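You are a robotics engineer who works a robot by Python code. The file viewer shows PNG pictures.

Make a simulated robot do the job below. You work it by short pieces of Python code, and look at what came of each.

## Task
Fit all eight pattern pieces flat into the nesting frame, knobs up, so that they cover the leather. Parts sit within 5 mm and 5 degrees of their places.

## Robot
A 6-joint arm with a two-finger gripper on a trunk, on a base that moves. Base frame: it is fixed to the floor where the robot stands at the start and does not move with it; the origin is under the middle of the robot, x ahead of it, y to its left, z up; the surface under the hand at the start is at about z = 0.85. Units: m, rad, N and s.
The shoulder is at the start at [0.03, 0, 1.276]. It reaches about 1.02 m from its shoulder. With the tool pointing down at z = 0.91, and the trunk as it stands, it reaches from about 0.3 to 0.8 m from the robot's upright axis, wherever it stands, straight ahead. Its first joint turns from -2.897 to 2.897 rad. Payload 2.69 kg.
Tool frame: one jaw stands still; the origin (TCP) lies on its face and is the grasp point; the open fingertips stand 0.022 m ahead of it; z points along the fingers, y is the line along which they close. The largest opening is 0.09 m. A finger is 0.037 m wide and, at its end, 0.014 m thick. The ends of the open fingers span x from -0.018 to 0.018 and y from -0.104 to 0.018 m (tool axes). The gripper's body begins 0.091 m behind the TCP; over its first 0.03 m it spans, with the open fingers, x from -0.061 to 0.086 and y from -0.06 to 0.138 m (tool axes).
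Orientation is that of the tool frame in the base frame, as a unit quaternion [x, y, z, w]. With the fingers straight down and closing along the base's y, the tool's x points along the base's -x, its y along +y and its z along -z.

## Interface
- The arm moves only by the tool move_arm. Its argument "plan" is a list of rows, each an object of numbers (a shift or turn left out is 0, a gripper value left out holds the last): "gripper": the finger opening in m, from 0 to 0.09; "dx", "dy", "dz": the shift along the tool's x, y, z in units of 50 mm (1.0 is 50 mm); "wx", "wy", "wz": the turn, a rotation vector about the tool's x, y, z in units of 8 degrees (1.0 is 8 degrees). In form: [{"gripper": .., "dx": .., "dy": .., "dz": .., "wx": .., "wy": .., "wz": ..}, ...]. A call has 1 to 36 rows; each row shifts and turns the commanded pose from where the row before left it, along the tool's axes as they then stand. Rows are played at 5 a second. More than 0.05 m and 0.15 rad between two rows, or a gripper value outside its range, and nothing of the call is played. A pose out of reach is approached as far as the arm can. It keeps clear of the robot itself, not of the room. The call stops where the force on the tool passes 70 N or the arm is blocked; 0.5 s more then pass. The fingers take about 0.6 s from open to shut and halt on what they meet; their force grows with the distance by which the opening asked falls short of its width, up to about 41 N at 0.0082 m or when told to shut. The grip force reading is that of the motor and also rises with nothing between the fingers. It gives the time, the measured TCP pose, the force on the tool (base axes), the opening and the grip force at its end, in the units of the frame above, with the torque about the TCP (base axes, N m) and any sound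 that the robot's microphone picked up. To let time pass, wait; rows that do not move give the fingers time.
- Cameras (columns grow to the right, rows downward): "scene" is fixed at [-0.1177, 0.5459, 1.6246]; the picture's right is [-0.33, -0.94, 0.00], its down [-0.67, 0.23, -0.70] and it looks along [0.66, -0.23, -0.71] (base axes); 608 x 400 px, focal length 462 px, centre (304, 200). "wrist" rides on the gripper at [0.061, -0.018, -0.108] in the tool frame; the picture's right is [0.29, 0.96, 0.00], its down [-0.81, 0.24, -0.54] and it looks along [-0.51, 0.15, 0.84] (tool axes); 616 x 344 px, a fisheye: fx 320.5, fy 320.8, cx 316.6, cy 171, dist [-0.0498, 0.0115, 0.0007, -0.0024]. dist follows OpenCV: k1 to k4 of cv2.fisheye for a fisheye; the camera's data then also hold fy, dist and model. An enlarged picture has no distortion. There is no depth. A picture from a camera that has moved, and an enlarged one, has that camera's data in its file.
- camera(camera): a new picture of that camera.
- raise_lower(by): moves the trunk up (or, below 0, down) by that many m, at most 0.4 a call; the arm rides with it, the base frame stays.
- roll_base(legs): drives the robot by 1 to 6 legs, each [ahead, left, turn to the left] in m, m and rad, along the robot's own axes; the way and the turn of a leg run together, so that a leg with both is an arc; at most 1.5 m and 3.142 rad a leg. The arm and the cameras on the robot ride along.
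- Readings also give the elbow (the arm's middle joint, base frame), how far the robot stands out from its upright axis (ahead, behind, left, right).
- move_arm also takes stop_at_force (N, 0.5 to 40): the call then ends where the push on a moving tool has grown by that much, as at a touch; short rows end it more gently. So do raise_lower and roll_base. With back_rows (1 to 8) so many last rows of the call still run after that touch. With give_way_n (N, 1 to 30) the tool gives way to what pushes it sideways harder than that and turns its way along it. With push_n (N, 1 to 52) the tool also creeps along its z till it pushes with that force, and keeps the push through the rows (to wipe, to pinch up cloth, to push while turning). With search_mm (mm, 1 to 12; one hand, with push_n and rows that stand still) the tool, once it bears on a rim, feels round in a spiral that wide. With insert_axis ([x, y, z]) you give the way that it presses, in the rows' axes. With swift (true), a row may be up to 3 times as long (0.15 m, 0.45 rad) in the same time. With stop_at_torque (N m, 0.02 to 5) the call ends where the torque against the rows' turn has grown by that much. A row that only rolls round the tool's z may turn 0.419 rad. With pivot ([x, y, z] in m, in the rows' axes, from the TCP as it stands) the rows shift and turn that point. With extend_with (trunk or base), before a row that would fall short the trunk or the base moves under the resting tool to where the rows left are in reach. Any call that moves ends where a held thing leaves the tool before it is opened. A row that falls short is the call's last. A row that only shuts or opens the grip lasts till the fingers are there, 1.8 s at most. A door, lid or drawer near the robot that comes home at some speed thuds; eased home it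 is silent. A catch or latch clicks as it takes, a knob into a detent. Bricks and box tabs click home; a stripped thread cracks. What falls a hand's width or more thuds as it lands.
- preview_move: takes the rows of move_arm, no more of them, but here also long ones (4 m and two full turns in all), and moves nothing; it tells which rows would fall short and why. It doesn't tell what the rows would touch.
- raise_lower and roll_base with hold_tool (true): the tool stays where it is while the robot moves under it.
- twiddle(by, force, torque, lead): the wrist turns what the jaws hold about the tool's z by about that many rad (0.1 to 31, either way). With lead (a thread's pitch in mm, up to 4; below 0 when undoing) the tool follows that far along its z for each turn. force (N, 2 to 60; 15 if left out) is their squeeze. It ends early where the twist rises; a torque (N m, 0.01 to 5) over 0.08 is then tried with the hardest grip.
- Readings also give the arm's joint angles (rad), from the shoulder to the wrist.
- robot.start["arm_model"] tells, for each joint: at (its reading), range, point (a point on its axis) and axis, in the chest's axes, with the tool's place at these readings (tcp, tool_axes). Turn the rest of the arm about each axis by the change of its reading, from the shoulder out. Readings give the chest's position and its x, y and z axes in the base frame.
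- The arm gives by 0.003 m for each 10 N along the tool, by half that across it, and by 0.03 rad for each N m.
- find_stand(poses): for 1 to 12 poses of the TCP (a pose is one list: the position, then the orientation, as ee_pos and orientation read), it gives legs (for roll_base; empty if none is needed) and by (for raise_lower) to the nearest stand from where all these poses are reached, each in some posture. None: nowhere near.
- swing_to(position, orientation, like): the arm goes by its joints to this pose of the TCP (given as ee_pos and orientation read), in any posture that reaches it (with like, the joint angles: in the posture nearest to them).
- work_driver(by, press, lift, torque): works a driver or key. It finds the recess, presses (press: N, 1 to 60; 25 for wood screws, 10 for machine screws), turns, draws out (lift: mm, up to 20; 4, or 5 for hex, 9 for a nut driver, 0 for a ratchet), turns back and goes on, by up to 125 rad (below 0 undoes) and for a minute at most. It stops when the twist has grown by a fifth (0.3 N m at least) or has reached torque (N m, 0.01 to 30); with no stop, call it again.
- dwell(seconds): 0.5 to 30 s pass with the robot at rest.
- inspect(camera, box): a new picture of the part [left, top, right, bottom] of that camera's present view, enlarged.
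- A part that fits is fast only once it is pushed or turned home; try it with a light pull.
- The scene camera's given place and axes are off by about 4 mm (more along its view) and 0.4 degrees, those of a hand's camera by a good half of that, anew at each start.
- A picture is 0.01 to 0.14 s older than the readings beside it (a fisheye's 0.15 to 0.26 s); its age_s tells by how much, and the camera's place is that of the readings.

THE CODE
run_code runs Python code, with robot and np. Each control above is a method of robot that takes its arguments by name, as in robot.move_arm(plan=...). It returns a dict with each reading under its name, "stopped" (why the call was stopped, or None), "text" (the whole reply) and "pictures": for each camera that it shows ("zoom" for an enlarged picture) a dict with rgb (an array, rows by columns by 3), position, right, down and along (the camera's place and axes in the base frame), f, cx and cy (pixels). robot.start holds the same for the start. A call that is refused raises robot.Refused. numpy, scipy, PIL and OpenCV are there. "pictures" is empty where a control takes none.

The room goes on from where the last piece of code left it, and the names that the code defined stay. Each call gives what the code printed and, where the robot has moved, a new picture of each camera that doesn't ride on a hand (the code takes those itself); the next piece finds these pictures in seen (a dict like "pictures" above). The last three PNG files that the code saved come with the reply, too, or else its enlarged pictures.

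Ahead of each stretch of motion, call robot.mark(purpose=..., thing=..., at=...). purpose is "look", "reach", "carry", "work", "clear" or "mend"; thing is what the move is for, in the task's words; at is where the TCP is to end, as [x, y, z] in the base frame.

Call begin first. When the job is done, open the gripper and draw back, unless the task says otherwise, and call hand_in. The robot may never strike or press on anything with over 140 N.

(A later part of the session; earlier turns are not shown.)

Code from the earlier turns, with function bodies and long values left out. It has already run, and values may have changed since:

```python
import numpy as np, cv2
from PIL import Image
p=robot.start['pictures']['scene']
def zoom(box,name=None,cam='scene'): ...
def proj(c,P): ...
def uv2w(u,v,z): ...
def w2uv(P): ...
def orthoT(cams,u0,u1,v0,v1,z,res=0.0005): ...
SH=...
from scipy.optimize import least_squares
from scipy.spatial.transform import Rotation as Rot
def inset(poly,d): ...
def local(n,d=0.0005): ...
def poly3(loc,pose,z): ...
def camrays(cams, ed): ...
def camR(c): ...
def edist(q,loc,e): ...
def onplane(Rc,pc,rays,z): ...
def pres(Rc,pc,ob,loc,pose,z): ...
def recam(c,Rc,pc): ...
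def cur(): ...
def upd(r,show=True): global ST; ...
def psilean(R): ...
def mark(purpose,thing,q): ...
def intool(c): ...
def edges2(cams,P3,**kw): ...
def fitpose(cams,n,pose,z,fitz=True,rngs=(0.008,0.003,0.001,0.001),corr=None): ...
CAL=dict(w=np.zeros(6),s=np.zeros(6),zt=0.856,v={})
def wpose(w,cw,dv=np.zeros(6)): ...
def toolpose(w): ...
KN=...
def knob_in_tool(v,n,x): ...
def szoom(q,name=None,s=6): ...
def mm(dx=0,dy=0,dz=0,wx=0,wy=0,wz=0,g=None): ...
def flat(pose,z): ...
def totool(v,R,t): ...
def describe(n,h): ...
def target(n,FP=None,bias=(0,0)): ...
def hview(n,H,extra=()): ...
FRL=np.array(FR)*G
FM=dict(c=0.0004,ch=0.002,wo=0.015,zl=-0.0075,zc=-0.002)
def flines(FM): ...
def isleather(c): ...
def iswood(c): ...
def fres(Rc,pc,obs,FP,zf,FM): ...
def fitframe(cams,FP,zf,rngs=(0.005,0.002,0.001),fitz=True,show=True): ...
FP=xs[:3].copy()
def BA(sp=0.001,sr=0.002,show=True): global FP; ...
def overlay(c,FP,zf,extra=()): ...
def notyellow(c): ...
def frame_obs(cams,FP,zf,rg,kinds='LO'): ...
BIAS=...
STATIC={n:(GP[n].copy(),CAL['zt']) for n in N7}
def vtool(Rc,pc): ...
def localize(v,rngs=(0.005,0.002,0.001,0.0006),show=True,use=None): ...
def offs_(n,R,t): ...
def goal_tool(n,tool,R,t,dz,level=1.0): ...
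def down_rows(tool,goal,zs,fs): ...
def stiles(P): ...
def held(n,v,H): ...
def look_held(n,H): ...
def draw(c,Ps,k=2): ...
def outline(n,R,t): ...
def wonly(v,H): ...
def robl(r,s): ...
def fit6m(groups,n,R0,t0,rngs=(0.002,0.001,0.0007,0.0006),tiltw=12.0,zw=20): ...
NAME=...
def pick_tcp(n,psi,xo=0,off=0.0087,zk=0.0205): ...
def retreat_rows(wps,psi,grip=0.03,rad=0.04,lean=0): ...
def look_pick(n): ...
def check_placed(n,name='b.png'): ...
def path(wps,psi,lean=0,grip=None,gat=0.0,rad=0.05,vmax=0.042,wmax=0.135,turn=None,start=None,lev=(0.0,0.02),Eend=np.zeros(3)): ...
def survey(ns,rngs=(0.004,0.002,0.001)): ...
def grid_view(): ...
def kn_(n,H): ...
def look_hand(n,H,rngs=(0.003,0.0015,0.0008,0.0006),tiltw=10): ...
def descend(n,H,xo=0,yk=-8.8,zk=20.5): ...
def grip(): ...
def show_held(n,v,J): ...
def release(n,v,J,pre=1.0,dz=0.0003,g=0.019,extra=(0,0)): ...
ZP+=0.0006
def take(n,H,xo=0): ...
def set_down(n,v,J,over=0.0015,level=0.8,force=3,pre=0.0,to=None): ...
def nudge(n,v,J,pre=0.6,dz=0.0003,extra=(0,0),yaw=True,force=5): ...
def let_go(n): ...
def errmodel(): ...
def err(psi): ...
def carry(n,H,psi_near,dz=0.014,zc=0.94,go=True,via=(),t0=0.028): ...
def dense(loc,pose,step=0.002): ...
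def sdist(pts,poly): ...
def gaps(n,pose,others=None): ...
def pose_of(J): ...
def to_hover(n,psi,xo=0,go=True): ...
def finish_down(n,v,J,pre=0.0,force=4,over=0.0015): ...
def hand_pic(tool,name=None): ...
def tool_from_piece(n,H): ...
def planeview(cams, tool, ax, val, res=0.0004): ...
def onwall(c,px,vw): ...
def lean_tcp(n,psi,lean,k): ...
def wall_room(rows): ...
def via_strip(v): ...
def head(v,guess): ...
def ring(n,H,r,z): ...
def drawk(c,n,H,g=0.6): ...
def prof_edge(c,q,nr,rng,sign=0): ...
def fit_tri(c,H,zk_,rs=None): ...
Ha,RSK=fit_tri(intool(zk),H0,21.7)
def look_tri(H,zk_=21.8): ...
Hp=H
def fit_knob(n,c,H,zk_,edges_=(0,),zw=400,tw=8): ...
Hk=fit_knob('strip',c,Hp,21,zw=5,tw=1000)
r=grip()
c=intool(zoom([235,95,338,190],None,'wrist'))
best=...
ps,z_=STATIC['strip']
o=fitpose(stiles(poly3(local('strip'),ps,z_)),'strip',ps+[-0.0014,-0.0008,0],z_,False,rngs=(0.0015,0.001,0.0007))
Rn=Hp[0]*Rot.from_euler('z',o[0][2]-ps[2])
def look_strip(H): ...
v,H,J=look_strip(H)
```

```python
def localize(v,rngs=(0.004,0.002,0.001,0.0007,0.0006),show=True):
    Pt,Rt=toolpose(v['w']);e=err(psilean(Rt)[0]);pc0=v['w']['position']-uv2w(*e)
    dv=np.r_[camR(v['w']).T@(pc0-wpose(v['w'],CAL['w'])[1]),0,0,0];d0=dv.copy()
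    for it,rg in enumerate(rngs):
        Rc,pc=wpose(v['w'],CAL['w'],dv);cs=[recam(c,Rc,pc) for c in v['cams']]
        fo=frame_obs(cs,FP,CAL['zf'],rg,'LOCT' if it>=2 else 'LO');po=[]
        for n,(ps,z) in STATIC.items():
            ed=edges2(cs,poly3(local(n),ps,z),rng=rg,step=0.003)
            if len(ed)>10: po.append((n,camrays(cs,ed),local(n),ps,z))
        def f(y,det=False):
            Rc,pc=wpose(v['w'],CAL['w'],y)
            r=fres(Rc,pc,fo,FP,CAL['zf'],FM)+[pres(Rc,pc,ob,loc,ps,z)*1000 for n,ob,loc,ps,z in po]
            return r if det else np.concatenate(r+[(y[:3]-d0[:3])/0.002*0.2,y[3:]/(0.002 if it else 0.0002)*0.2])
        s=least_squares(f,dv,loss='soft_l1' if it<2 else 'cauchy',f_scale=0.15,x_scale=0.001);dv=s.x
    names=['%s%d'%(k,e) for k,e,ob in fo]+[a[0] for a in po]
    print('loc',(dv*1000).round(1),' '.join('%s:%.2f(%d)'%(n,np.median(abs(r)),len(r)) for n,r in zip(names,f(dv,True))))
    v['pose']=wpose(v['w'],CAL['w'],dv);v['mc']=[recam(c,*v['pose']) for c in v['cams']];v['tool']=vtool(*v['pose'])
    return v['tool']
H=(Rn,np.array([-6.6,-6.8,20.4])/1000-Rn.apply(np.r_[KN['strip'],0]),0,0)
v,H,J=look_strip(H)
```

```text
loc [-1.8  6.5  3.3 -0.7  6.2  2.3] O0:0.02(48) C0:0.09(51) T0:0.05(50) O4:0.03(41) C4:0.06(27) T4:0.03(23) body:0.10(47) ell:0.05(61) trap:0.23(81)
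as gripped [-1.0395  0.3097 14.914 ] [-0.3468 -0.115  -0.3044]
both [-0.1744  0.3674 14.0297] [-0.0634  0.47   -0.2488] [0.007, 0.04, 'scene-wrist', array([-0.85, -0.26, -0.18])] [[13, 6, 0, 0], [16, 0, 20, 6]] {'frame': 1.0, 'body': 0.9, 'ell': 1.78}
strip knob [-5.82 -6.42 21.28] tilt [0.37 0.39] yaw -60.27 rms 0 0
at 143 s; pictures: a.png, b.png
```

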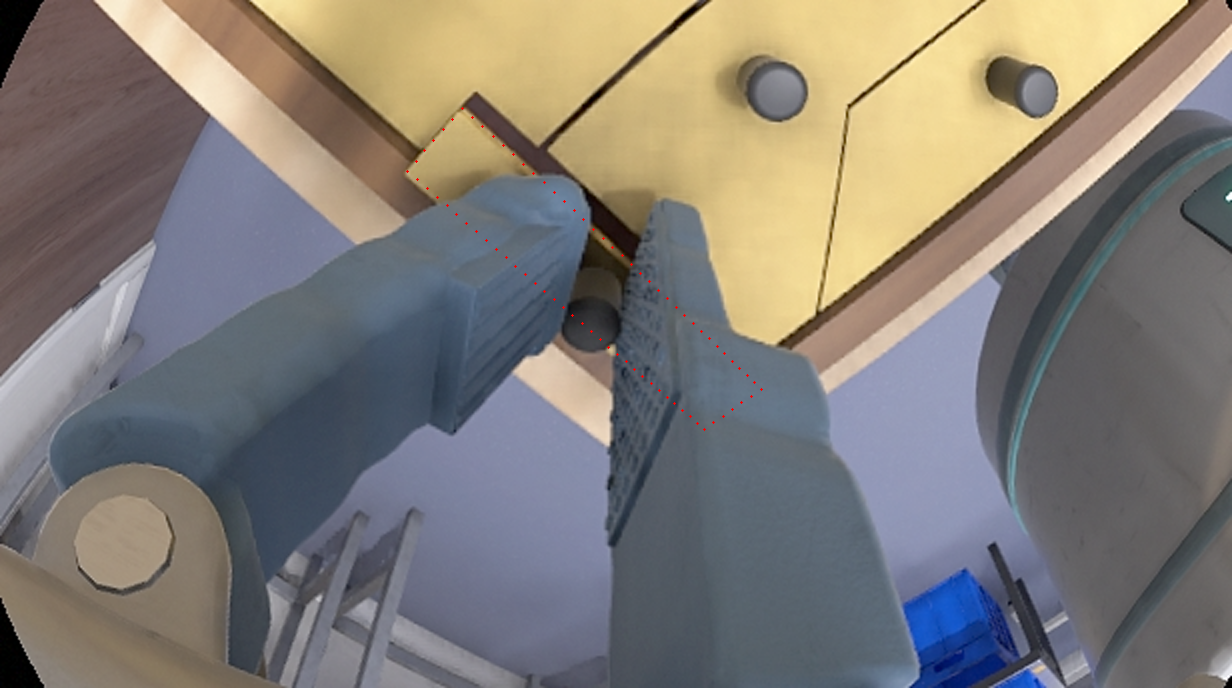

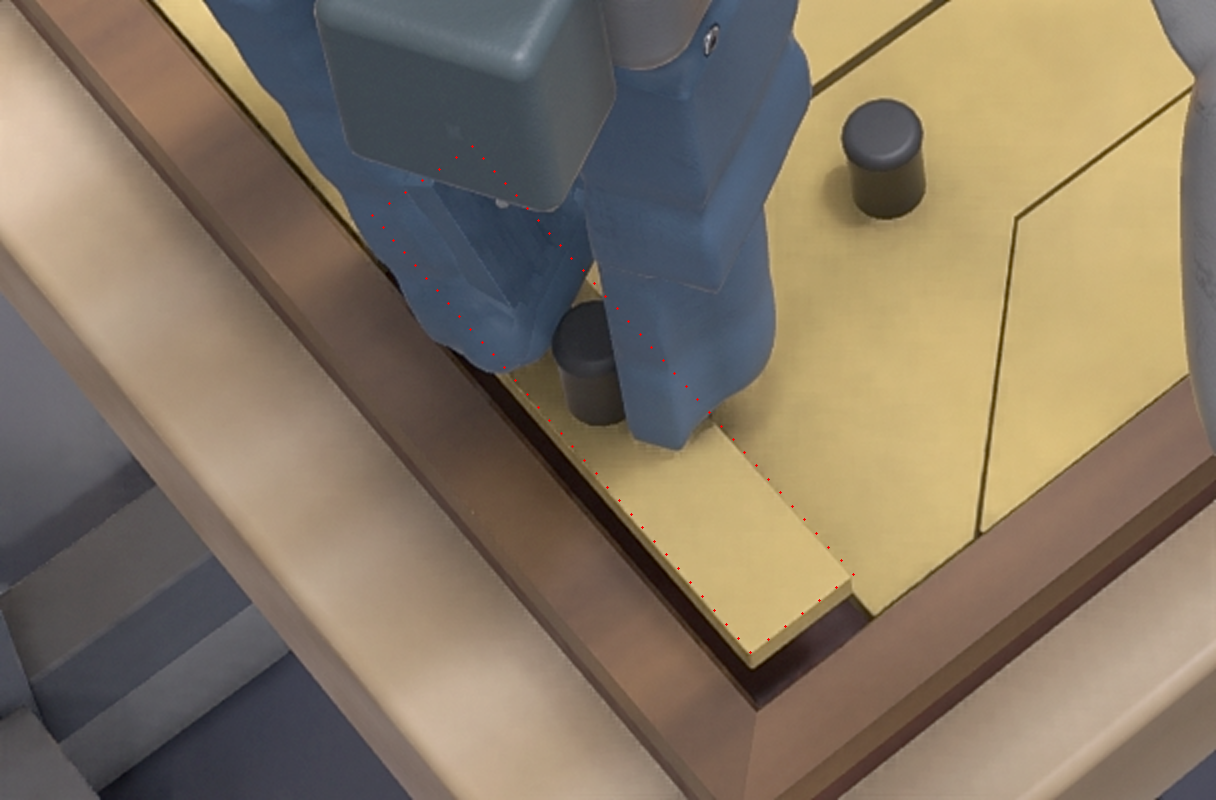

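```python
BIAS['strip']=(-0.1,0.05)
r=finish_down('strip',v,J)
v,H,J=look_strip(H)
```

```text
stop None t 145.7 uvz [-0.3407  0.5068  0.8826] psi 120.25 lean 0.22 roll 0.07 gap 0.0111 gf 23.5 F [0.7, -0.7, 0.8] T [-0.01, -0.07, -0.08] {}
loc [-1.1  6.9  3.2 -1.6  5.1  2.4] O0:0.02(47) C0:0.10(45) T0:0.06(43) O4:0.04(41) C4:0.05(27) T4:0.04(26) body:0.11(49) ell:0.05(52) trap:0.23(77)
as gripped [-0.4367  0.7111 -0.4183] [-0.0789  0.4414  0.114 ]
both [-1.1885  0.8777 -0.6839] [-0.2079  0.6646  0.0256] [0.021, 0.039, 'scene-wrist', array([0.92, 0.03, 0.11])] [[9, 6, 5, 0], [16, 0, 20, 6]] {'frame': -0.02, 'body': 0.78, 'ell': 2.94}
strip knob [-6.39 -6.95 21.55] tilt [0.62 0.39] yaw -60.18 rms 0 0
at 146 s; pictures: scene, a.png, b.png
```

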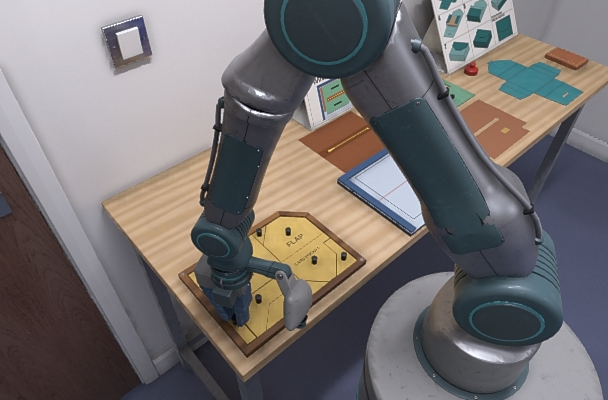

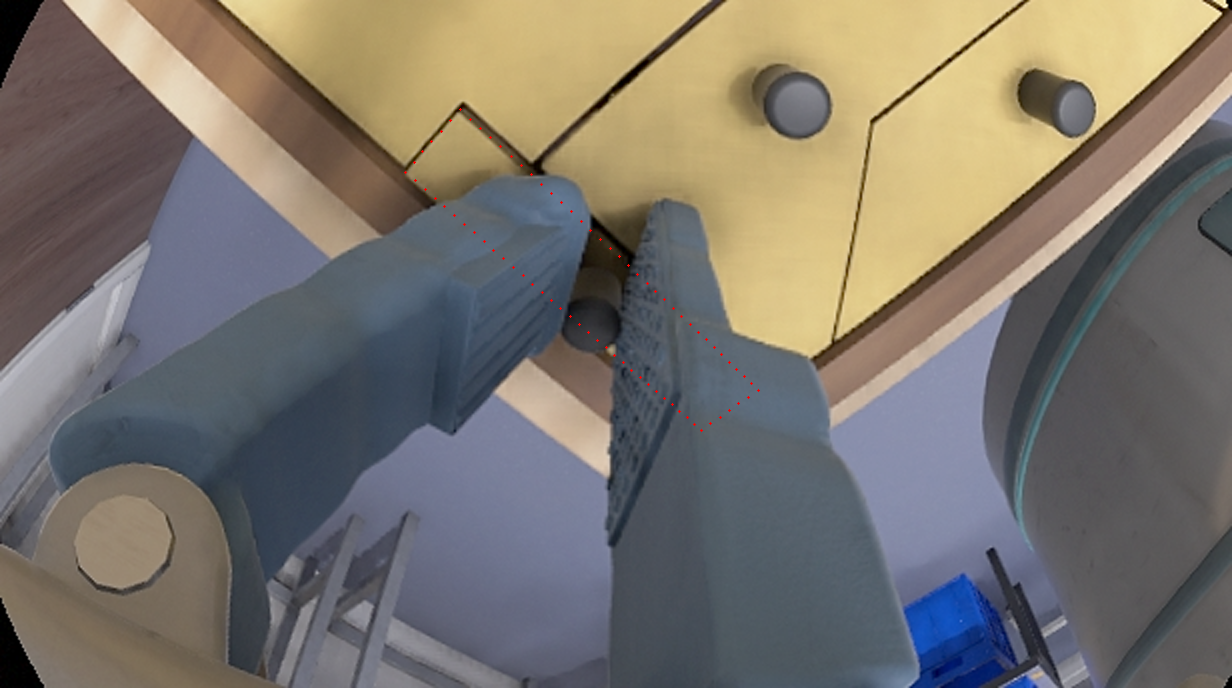

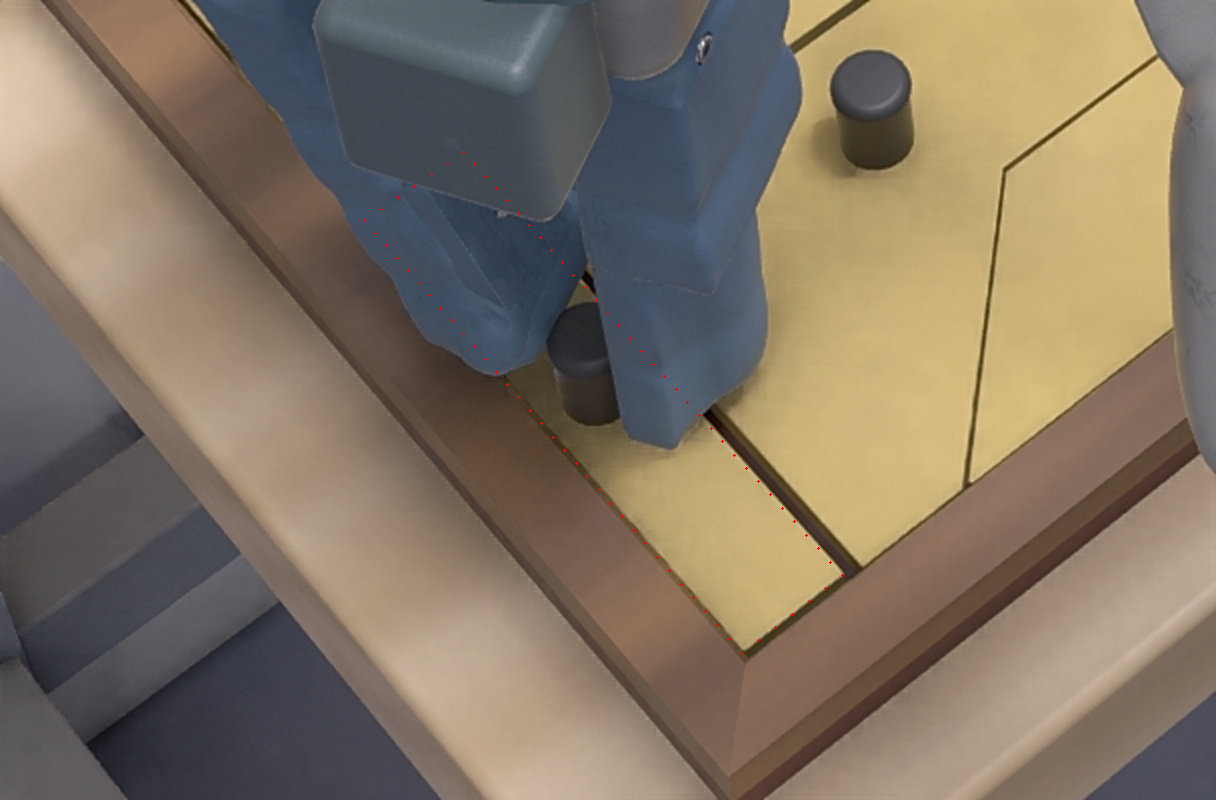

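```python
end=np.array([-0.28,0.63,1.04]);mark('clear',NAME['strip'],end)
r=upd(robot.move_arm(plan=[mm(dx=0.3,dy=1.2,dz=-0.3,g=0.019)]))
P,R=cur();P1=P+R.apply([0,0.0015,-0.001]);q=w2uv(P1)
rows=[mm(dy=1.5,dz=-1)]+path([[q[0],q[1],0.96],end],psilean(R)[0],grip=0.09,gat=0.04,rad=0.04,start=(P1,R))
t=robot.preview_move(plan=rows)['text'];print(t);assert t=='every row is in reach'
r=upd(robot.move_arm(plan=rows))
for n in SH: check_placed(n,None)
v=grid_view();localize(v)
sc=stiles(poly3(inset(FRL,-0.025),FP,ZP))
for n in SH:
    ps=STATIC[n][0];tg=target(n)
    J=fit6m([(v['mc'],1),(sc,1)],n,*flat(ps,ZP),rngs=(0.0008,0.0006,0.0006),tiltw=5)
    print(n,'from nominal mm',((ps[:2]-tg[:2])*1000).round(1),'deg',np.degrees(ps[2]-tg[2]).round(2),'height',round((J[1][2]-ZP)*1000,1),'tilt',np.degrees(np.arccos(J[0].apply([0,0,1.])[2])).round(2),gaps(n,ps))
Image.fromarray(orthoT(sc,-0.39,-0.05,0.425,0.685,ZP,0.0003)).save('a.png')
Image.fromarray(v['w']['rgb']).resize((1232,688),Image.BICUBIC).save('b.png')
```

```text
stop None t 146.4 uvz [-0.3405  0.5059  0.8828] psi 120.25 lean 0.18 roll 0.18 gap 0.0188 gf 0.1 F [-0.6, -0.7, 1.1] T [0.01, 0.01, -0.01] {}
every row is in reach
stop None t 149.0 uvz [-0.2793  0.6288  1.0405] psi 120.25 lean -0.11 roll 0.33 gap 0.0896 gf 0.2 F [0.0, -0.2, 0.1] T [-0.01, 0.0, -0.03] {}
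body placed: off [-0.06  0.23] -0.0 0.029 [46  7  6 56  7  6 46 76]
flap placed: off [ 0.36 -0.03] 0.09 0.03 [26 25 16 25 26 56]
card placed: off [0.37 0.01] 0.07 0.082 [66  6  7 17 25  6 25 17  7  6]
ell placed: off [ 0.65 -0.25] -0.04 0.079 [66 36  6 25 36 16]
trap placed: off [0.5  0.28] 0.07 0.04 [24 36 23 75]
strip placed: off [-1.04  0.65] -0.02 0.032 [41  6 46  6]
tri placed: off [0.05 0.27] 0.85 0.033 [24  8 16]
far placed: off [ 0.78 -0.22] 0.01 0.025 [26 36  6 16 24]
loc [ 0.1  6.3  5.5 -2.7  3.2  2.3] O0:0.04(76) C0:0.10(53) T0:0.10(71) O1:0.04(38) C1:0.07(9) T1:0.03(38) T3:0.16(43) O4:0.04(41) C4:0.13(31) T4:0.04(33) body:0.03(132) flap:0.04(62) card:0.06(118) ell:0.10(77) trap:0.22(93) far:0.12(72)
body from nominal mm [0.  0.7] deg -0.0 height 0.6 tilt 0.05 {'frame': 0.55, 'flap': 1.75, 'card': 1.53, 'ell': 2.15, 'tri': 1.22, 'strip': 1.03}
flap from nominal mm [0.8 0.4] deg 0.09 height 0.1 tilt 0.03 {'frame': 0.37, 'body': 1.75, 'card': 1.13, 'tri': 0.97}
card from nominal mm [1.2 0.3] deg 0.07 height 0.6 tilt 0.14 {'frame': 0.14, 'body': 1.53, 'flap': 1.13, 'ell': 1.23, 'trap': 1.8, 'far': 1.13}
ell from nominal mm [ 0.9 -0.5] deg -0.04 height -0.2 tilt 0.15 {'frame': 0.85, 'body': 2.15, 'card': 1.23, 'trap': 0.61, 'strip': 3.02}
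trap from nominal mm [ 0.5 -0.3] deg 0.07 height -0.7 tilt 0.13 {'frame': 0.91, 'card': 1.8, 'ell': 0.61}
strip from nominal mm [-1.1  0.7] deg -0.02 height -4.2 tilt 0.82 {'frame': 0.13, 'body': 1.03, 'ell': 3.02}
tri from nominal mm [0.4 0.5] deg 0.85 height 0.2 tilt 0.33 {'frame': 0.39, 'body': 1.22, 'flap': 0.97}
far from nominal mm [ 1.3 -0.8] deg 0.01 height 0.3 tilt 0.11 {'frame': -0.05, 'card': 1.13}
at 149 s; pictures: scene, a.png, b.png
```

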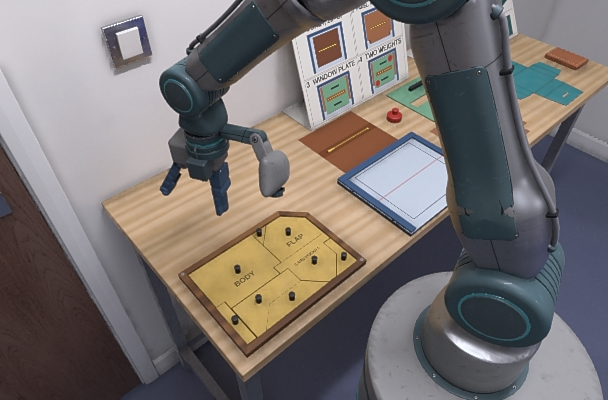

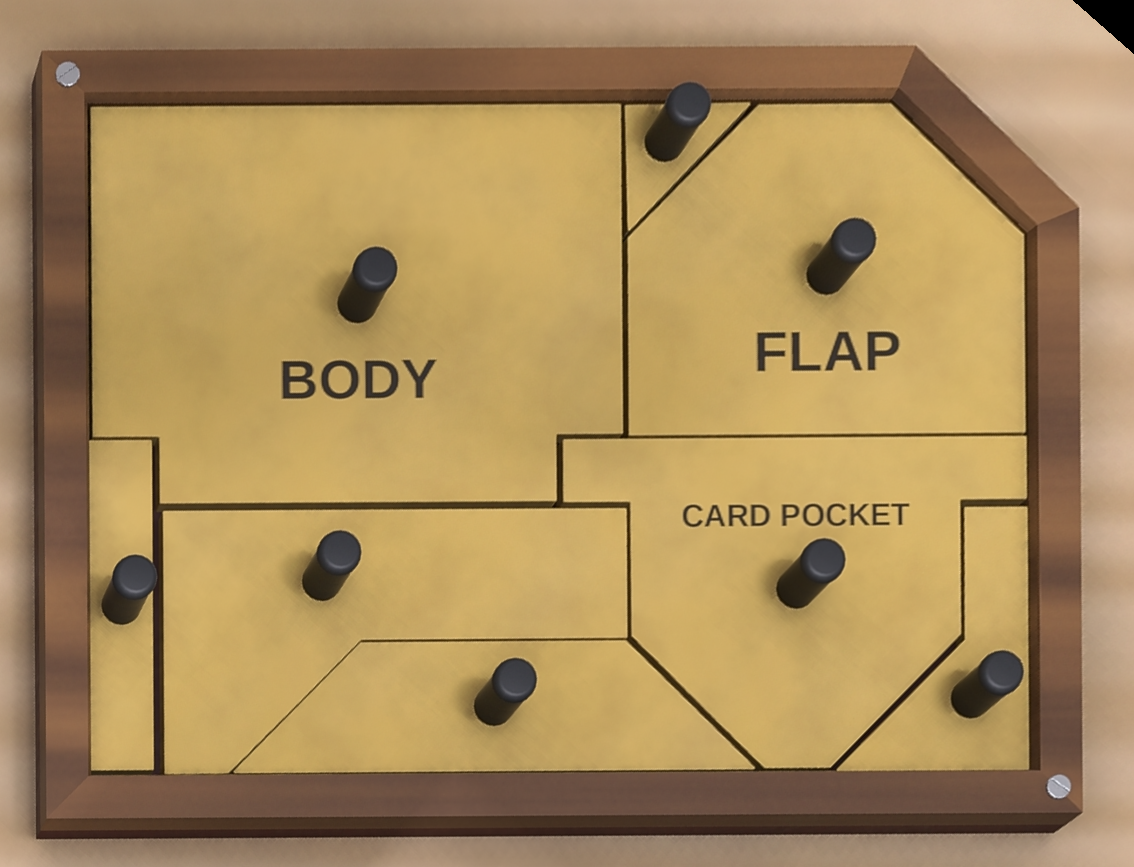

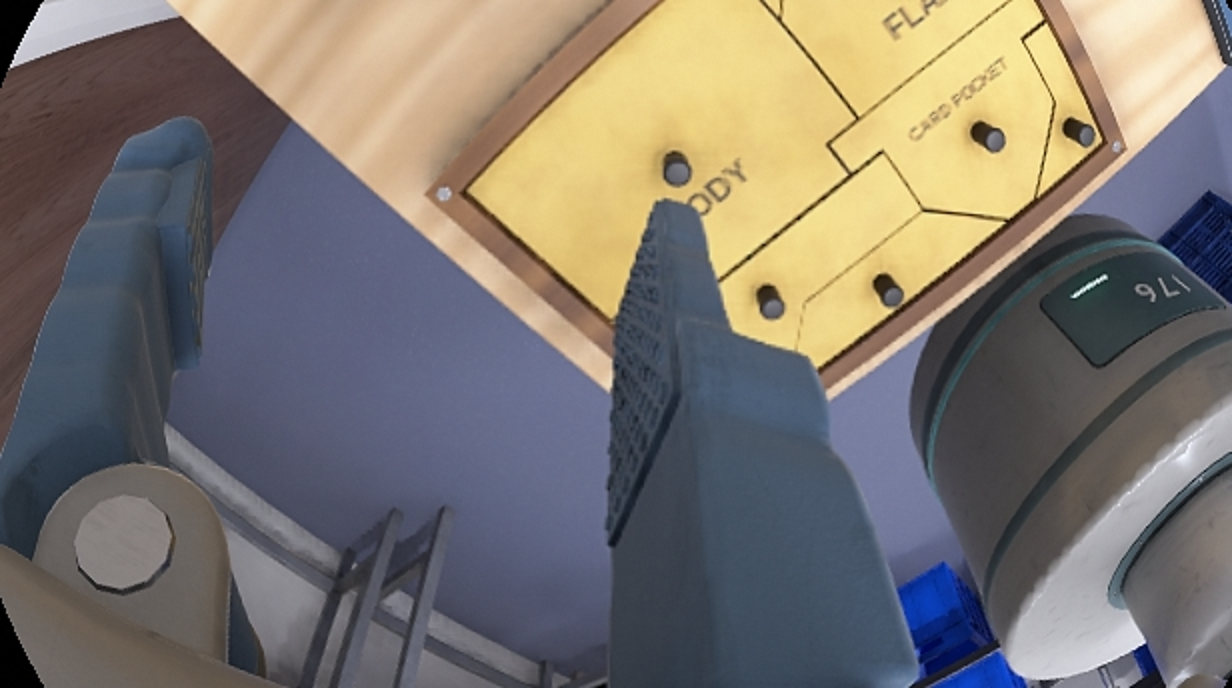

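```python
szoom([-0.345,0.505,ZP],'a.png')
now=robot.camera(camera='scene')['pictures']['scene']
Image.fromarray(np.hstack([p['rgb'],now['rgb']])).save('b.png')
```

```text
at 149 s; pictures: a.png, b.png
```

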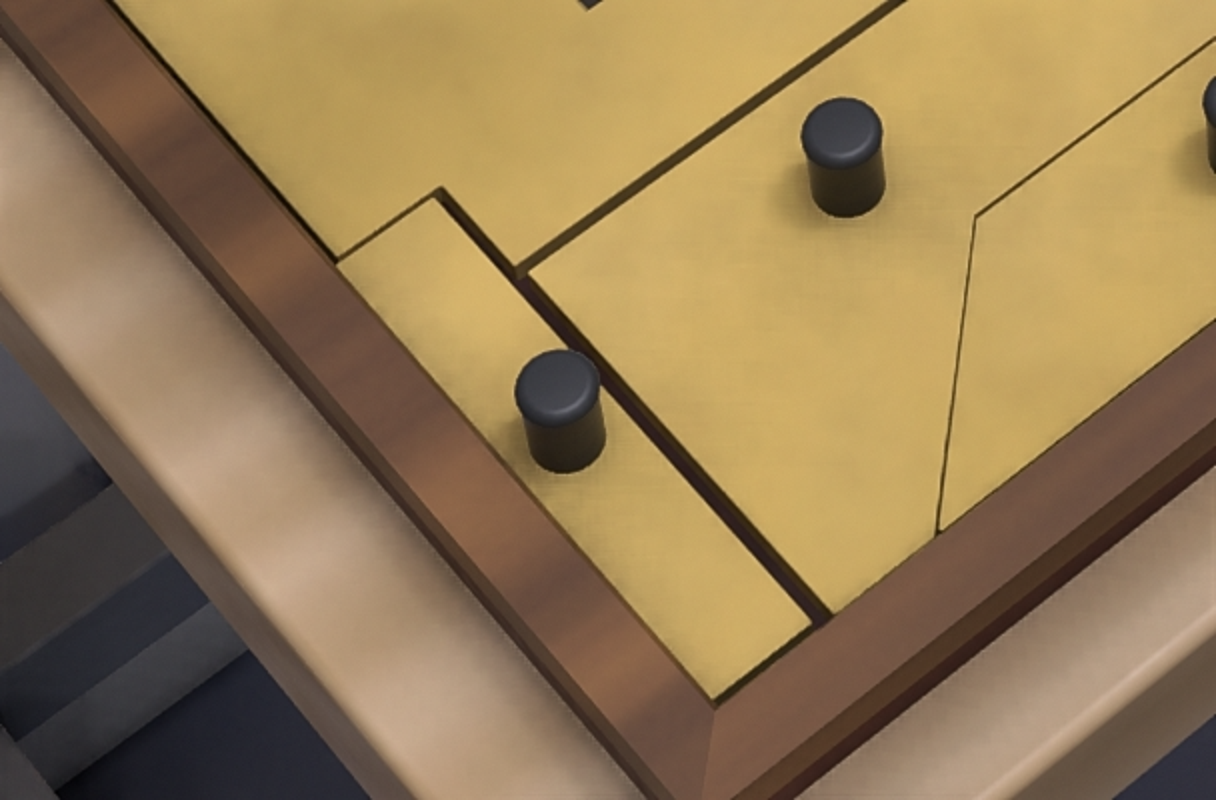

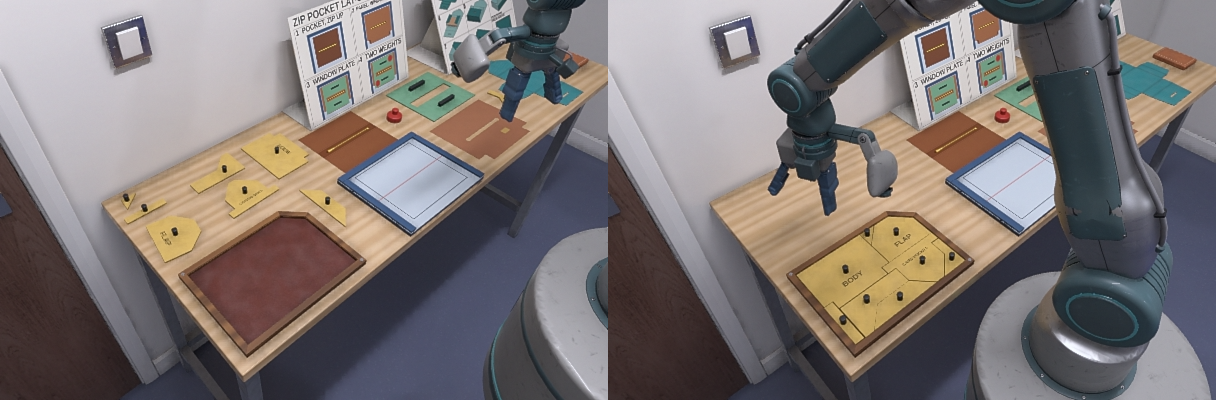

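Request:
hand_in()

```text
Handed in.
```

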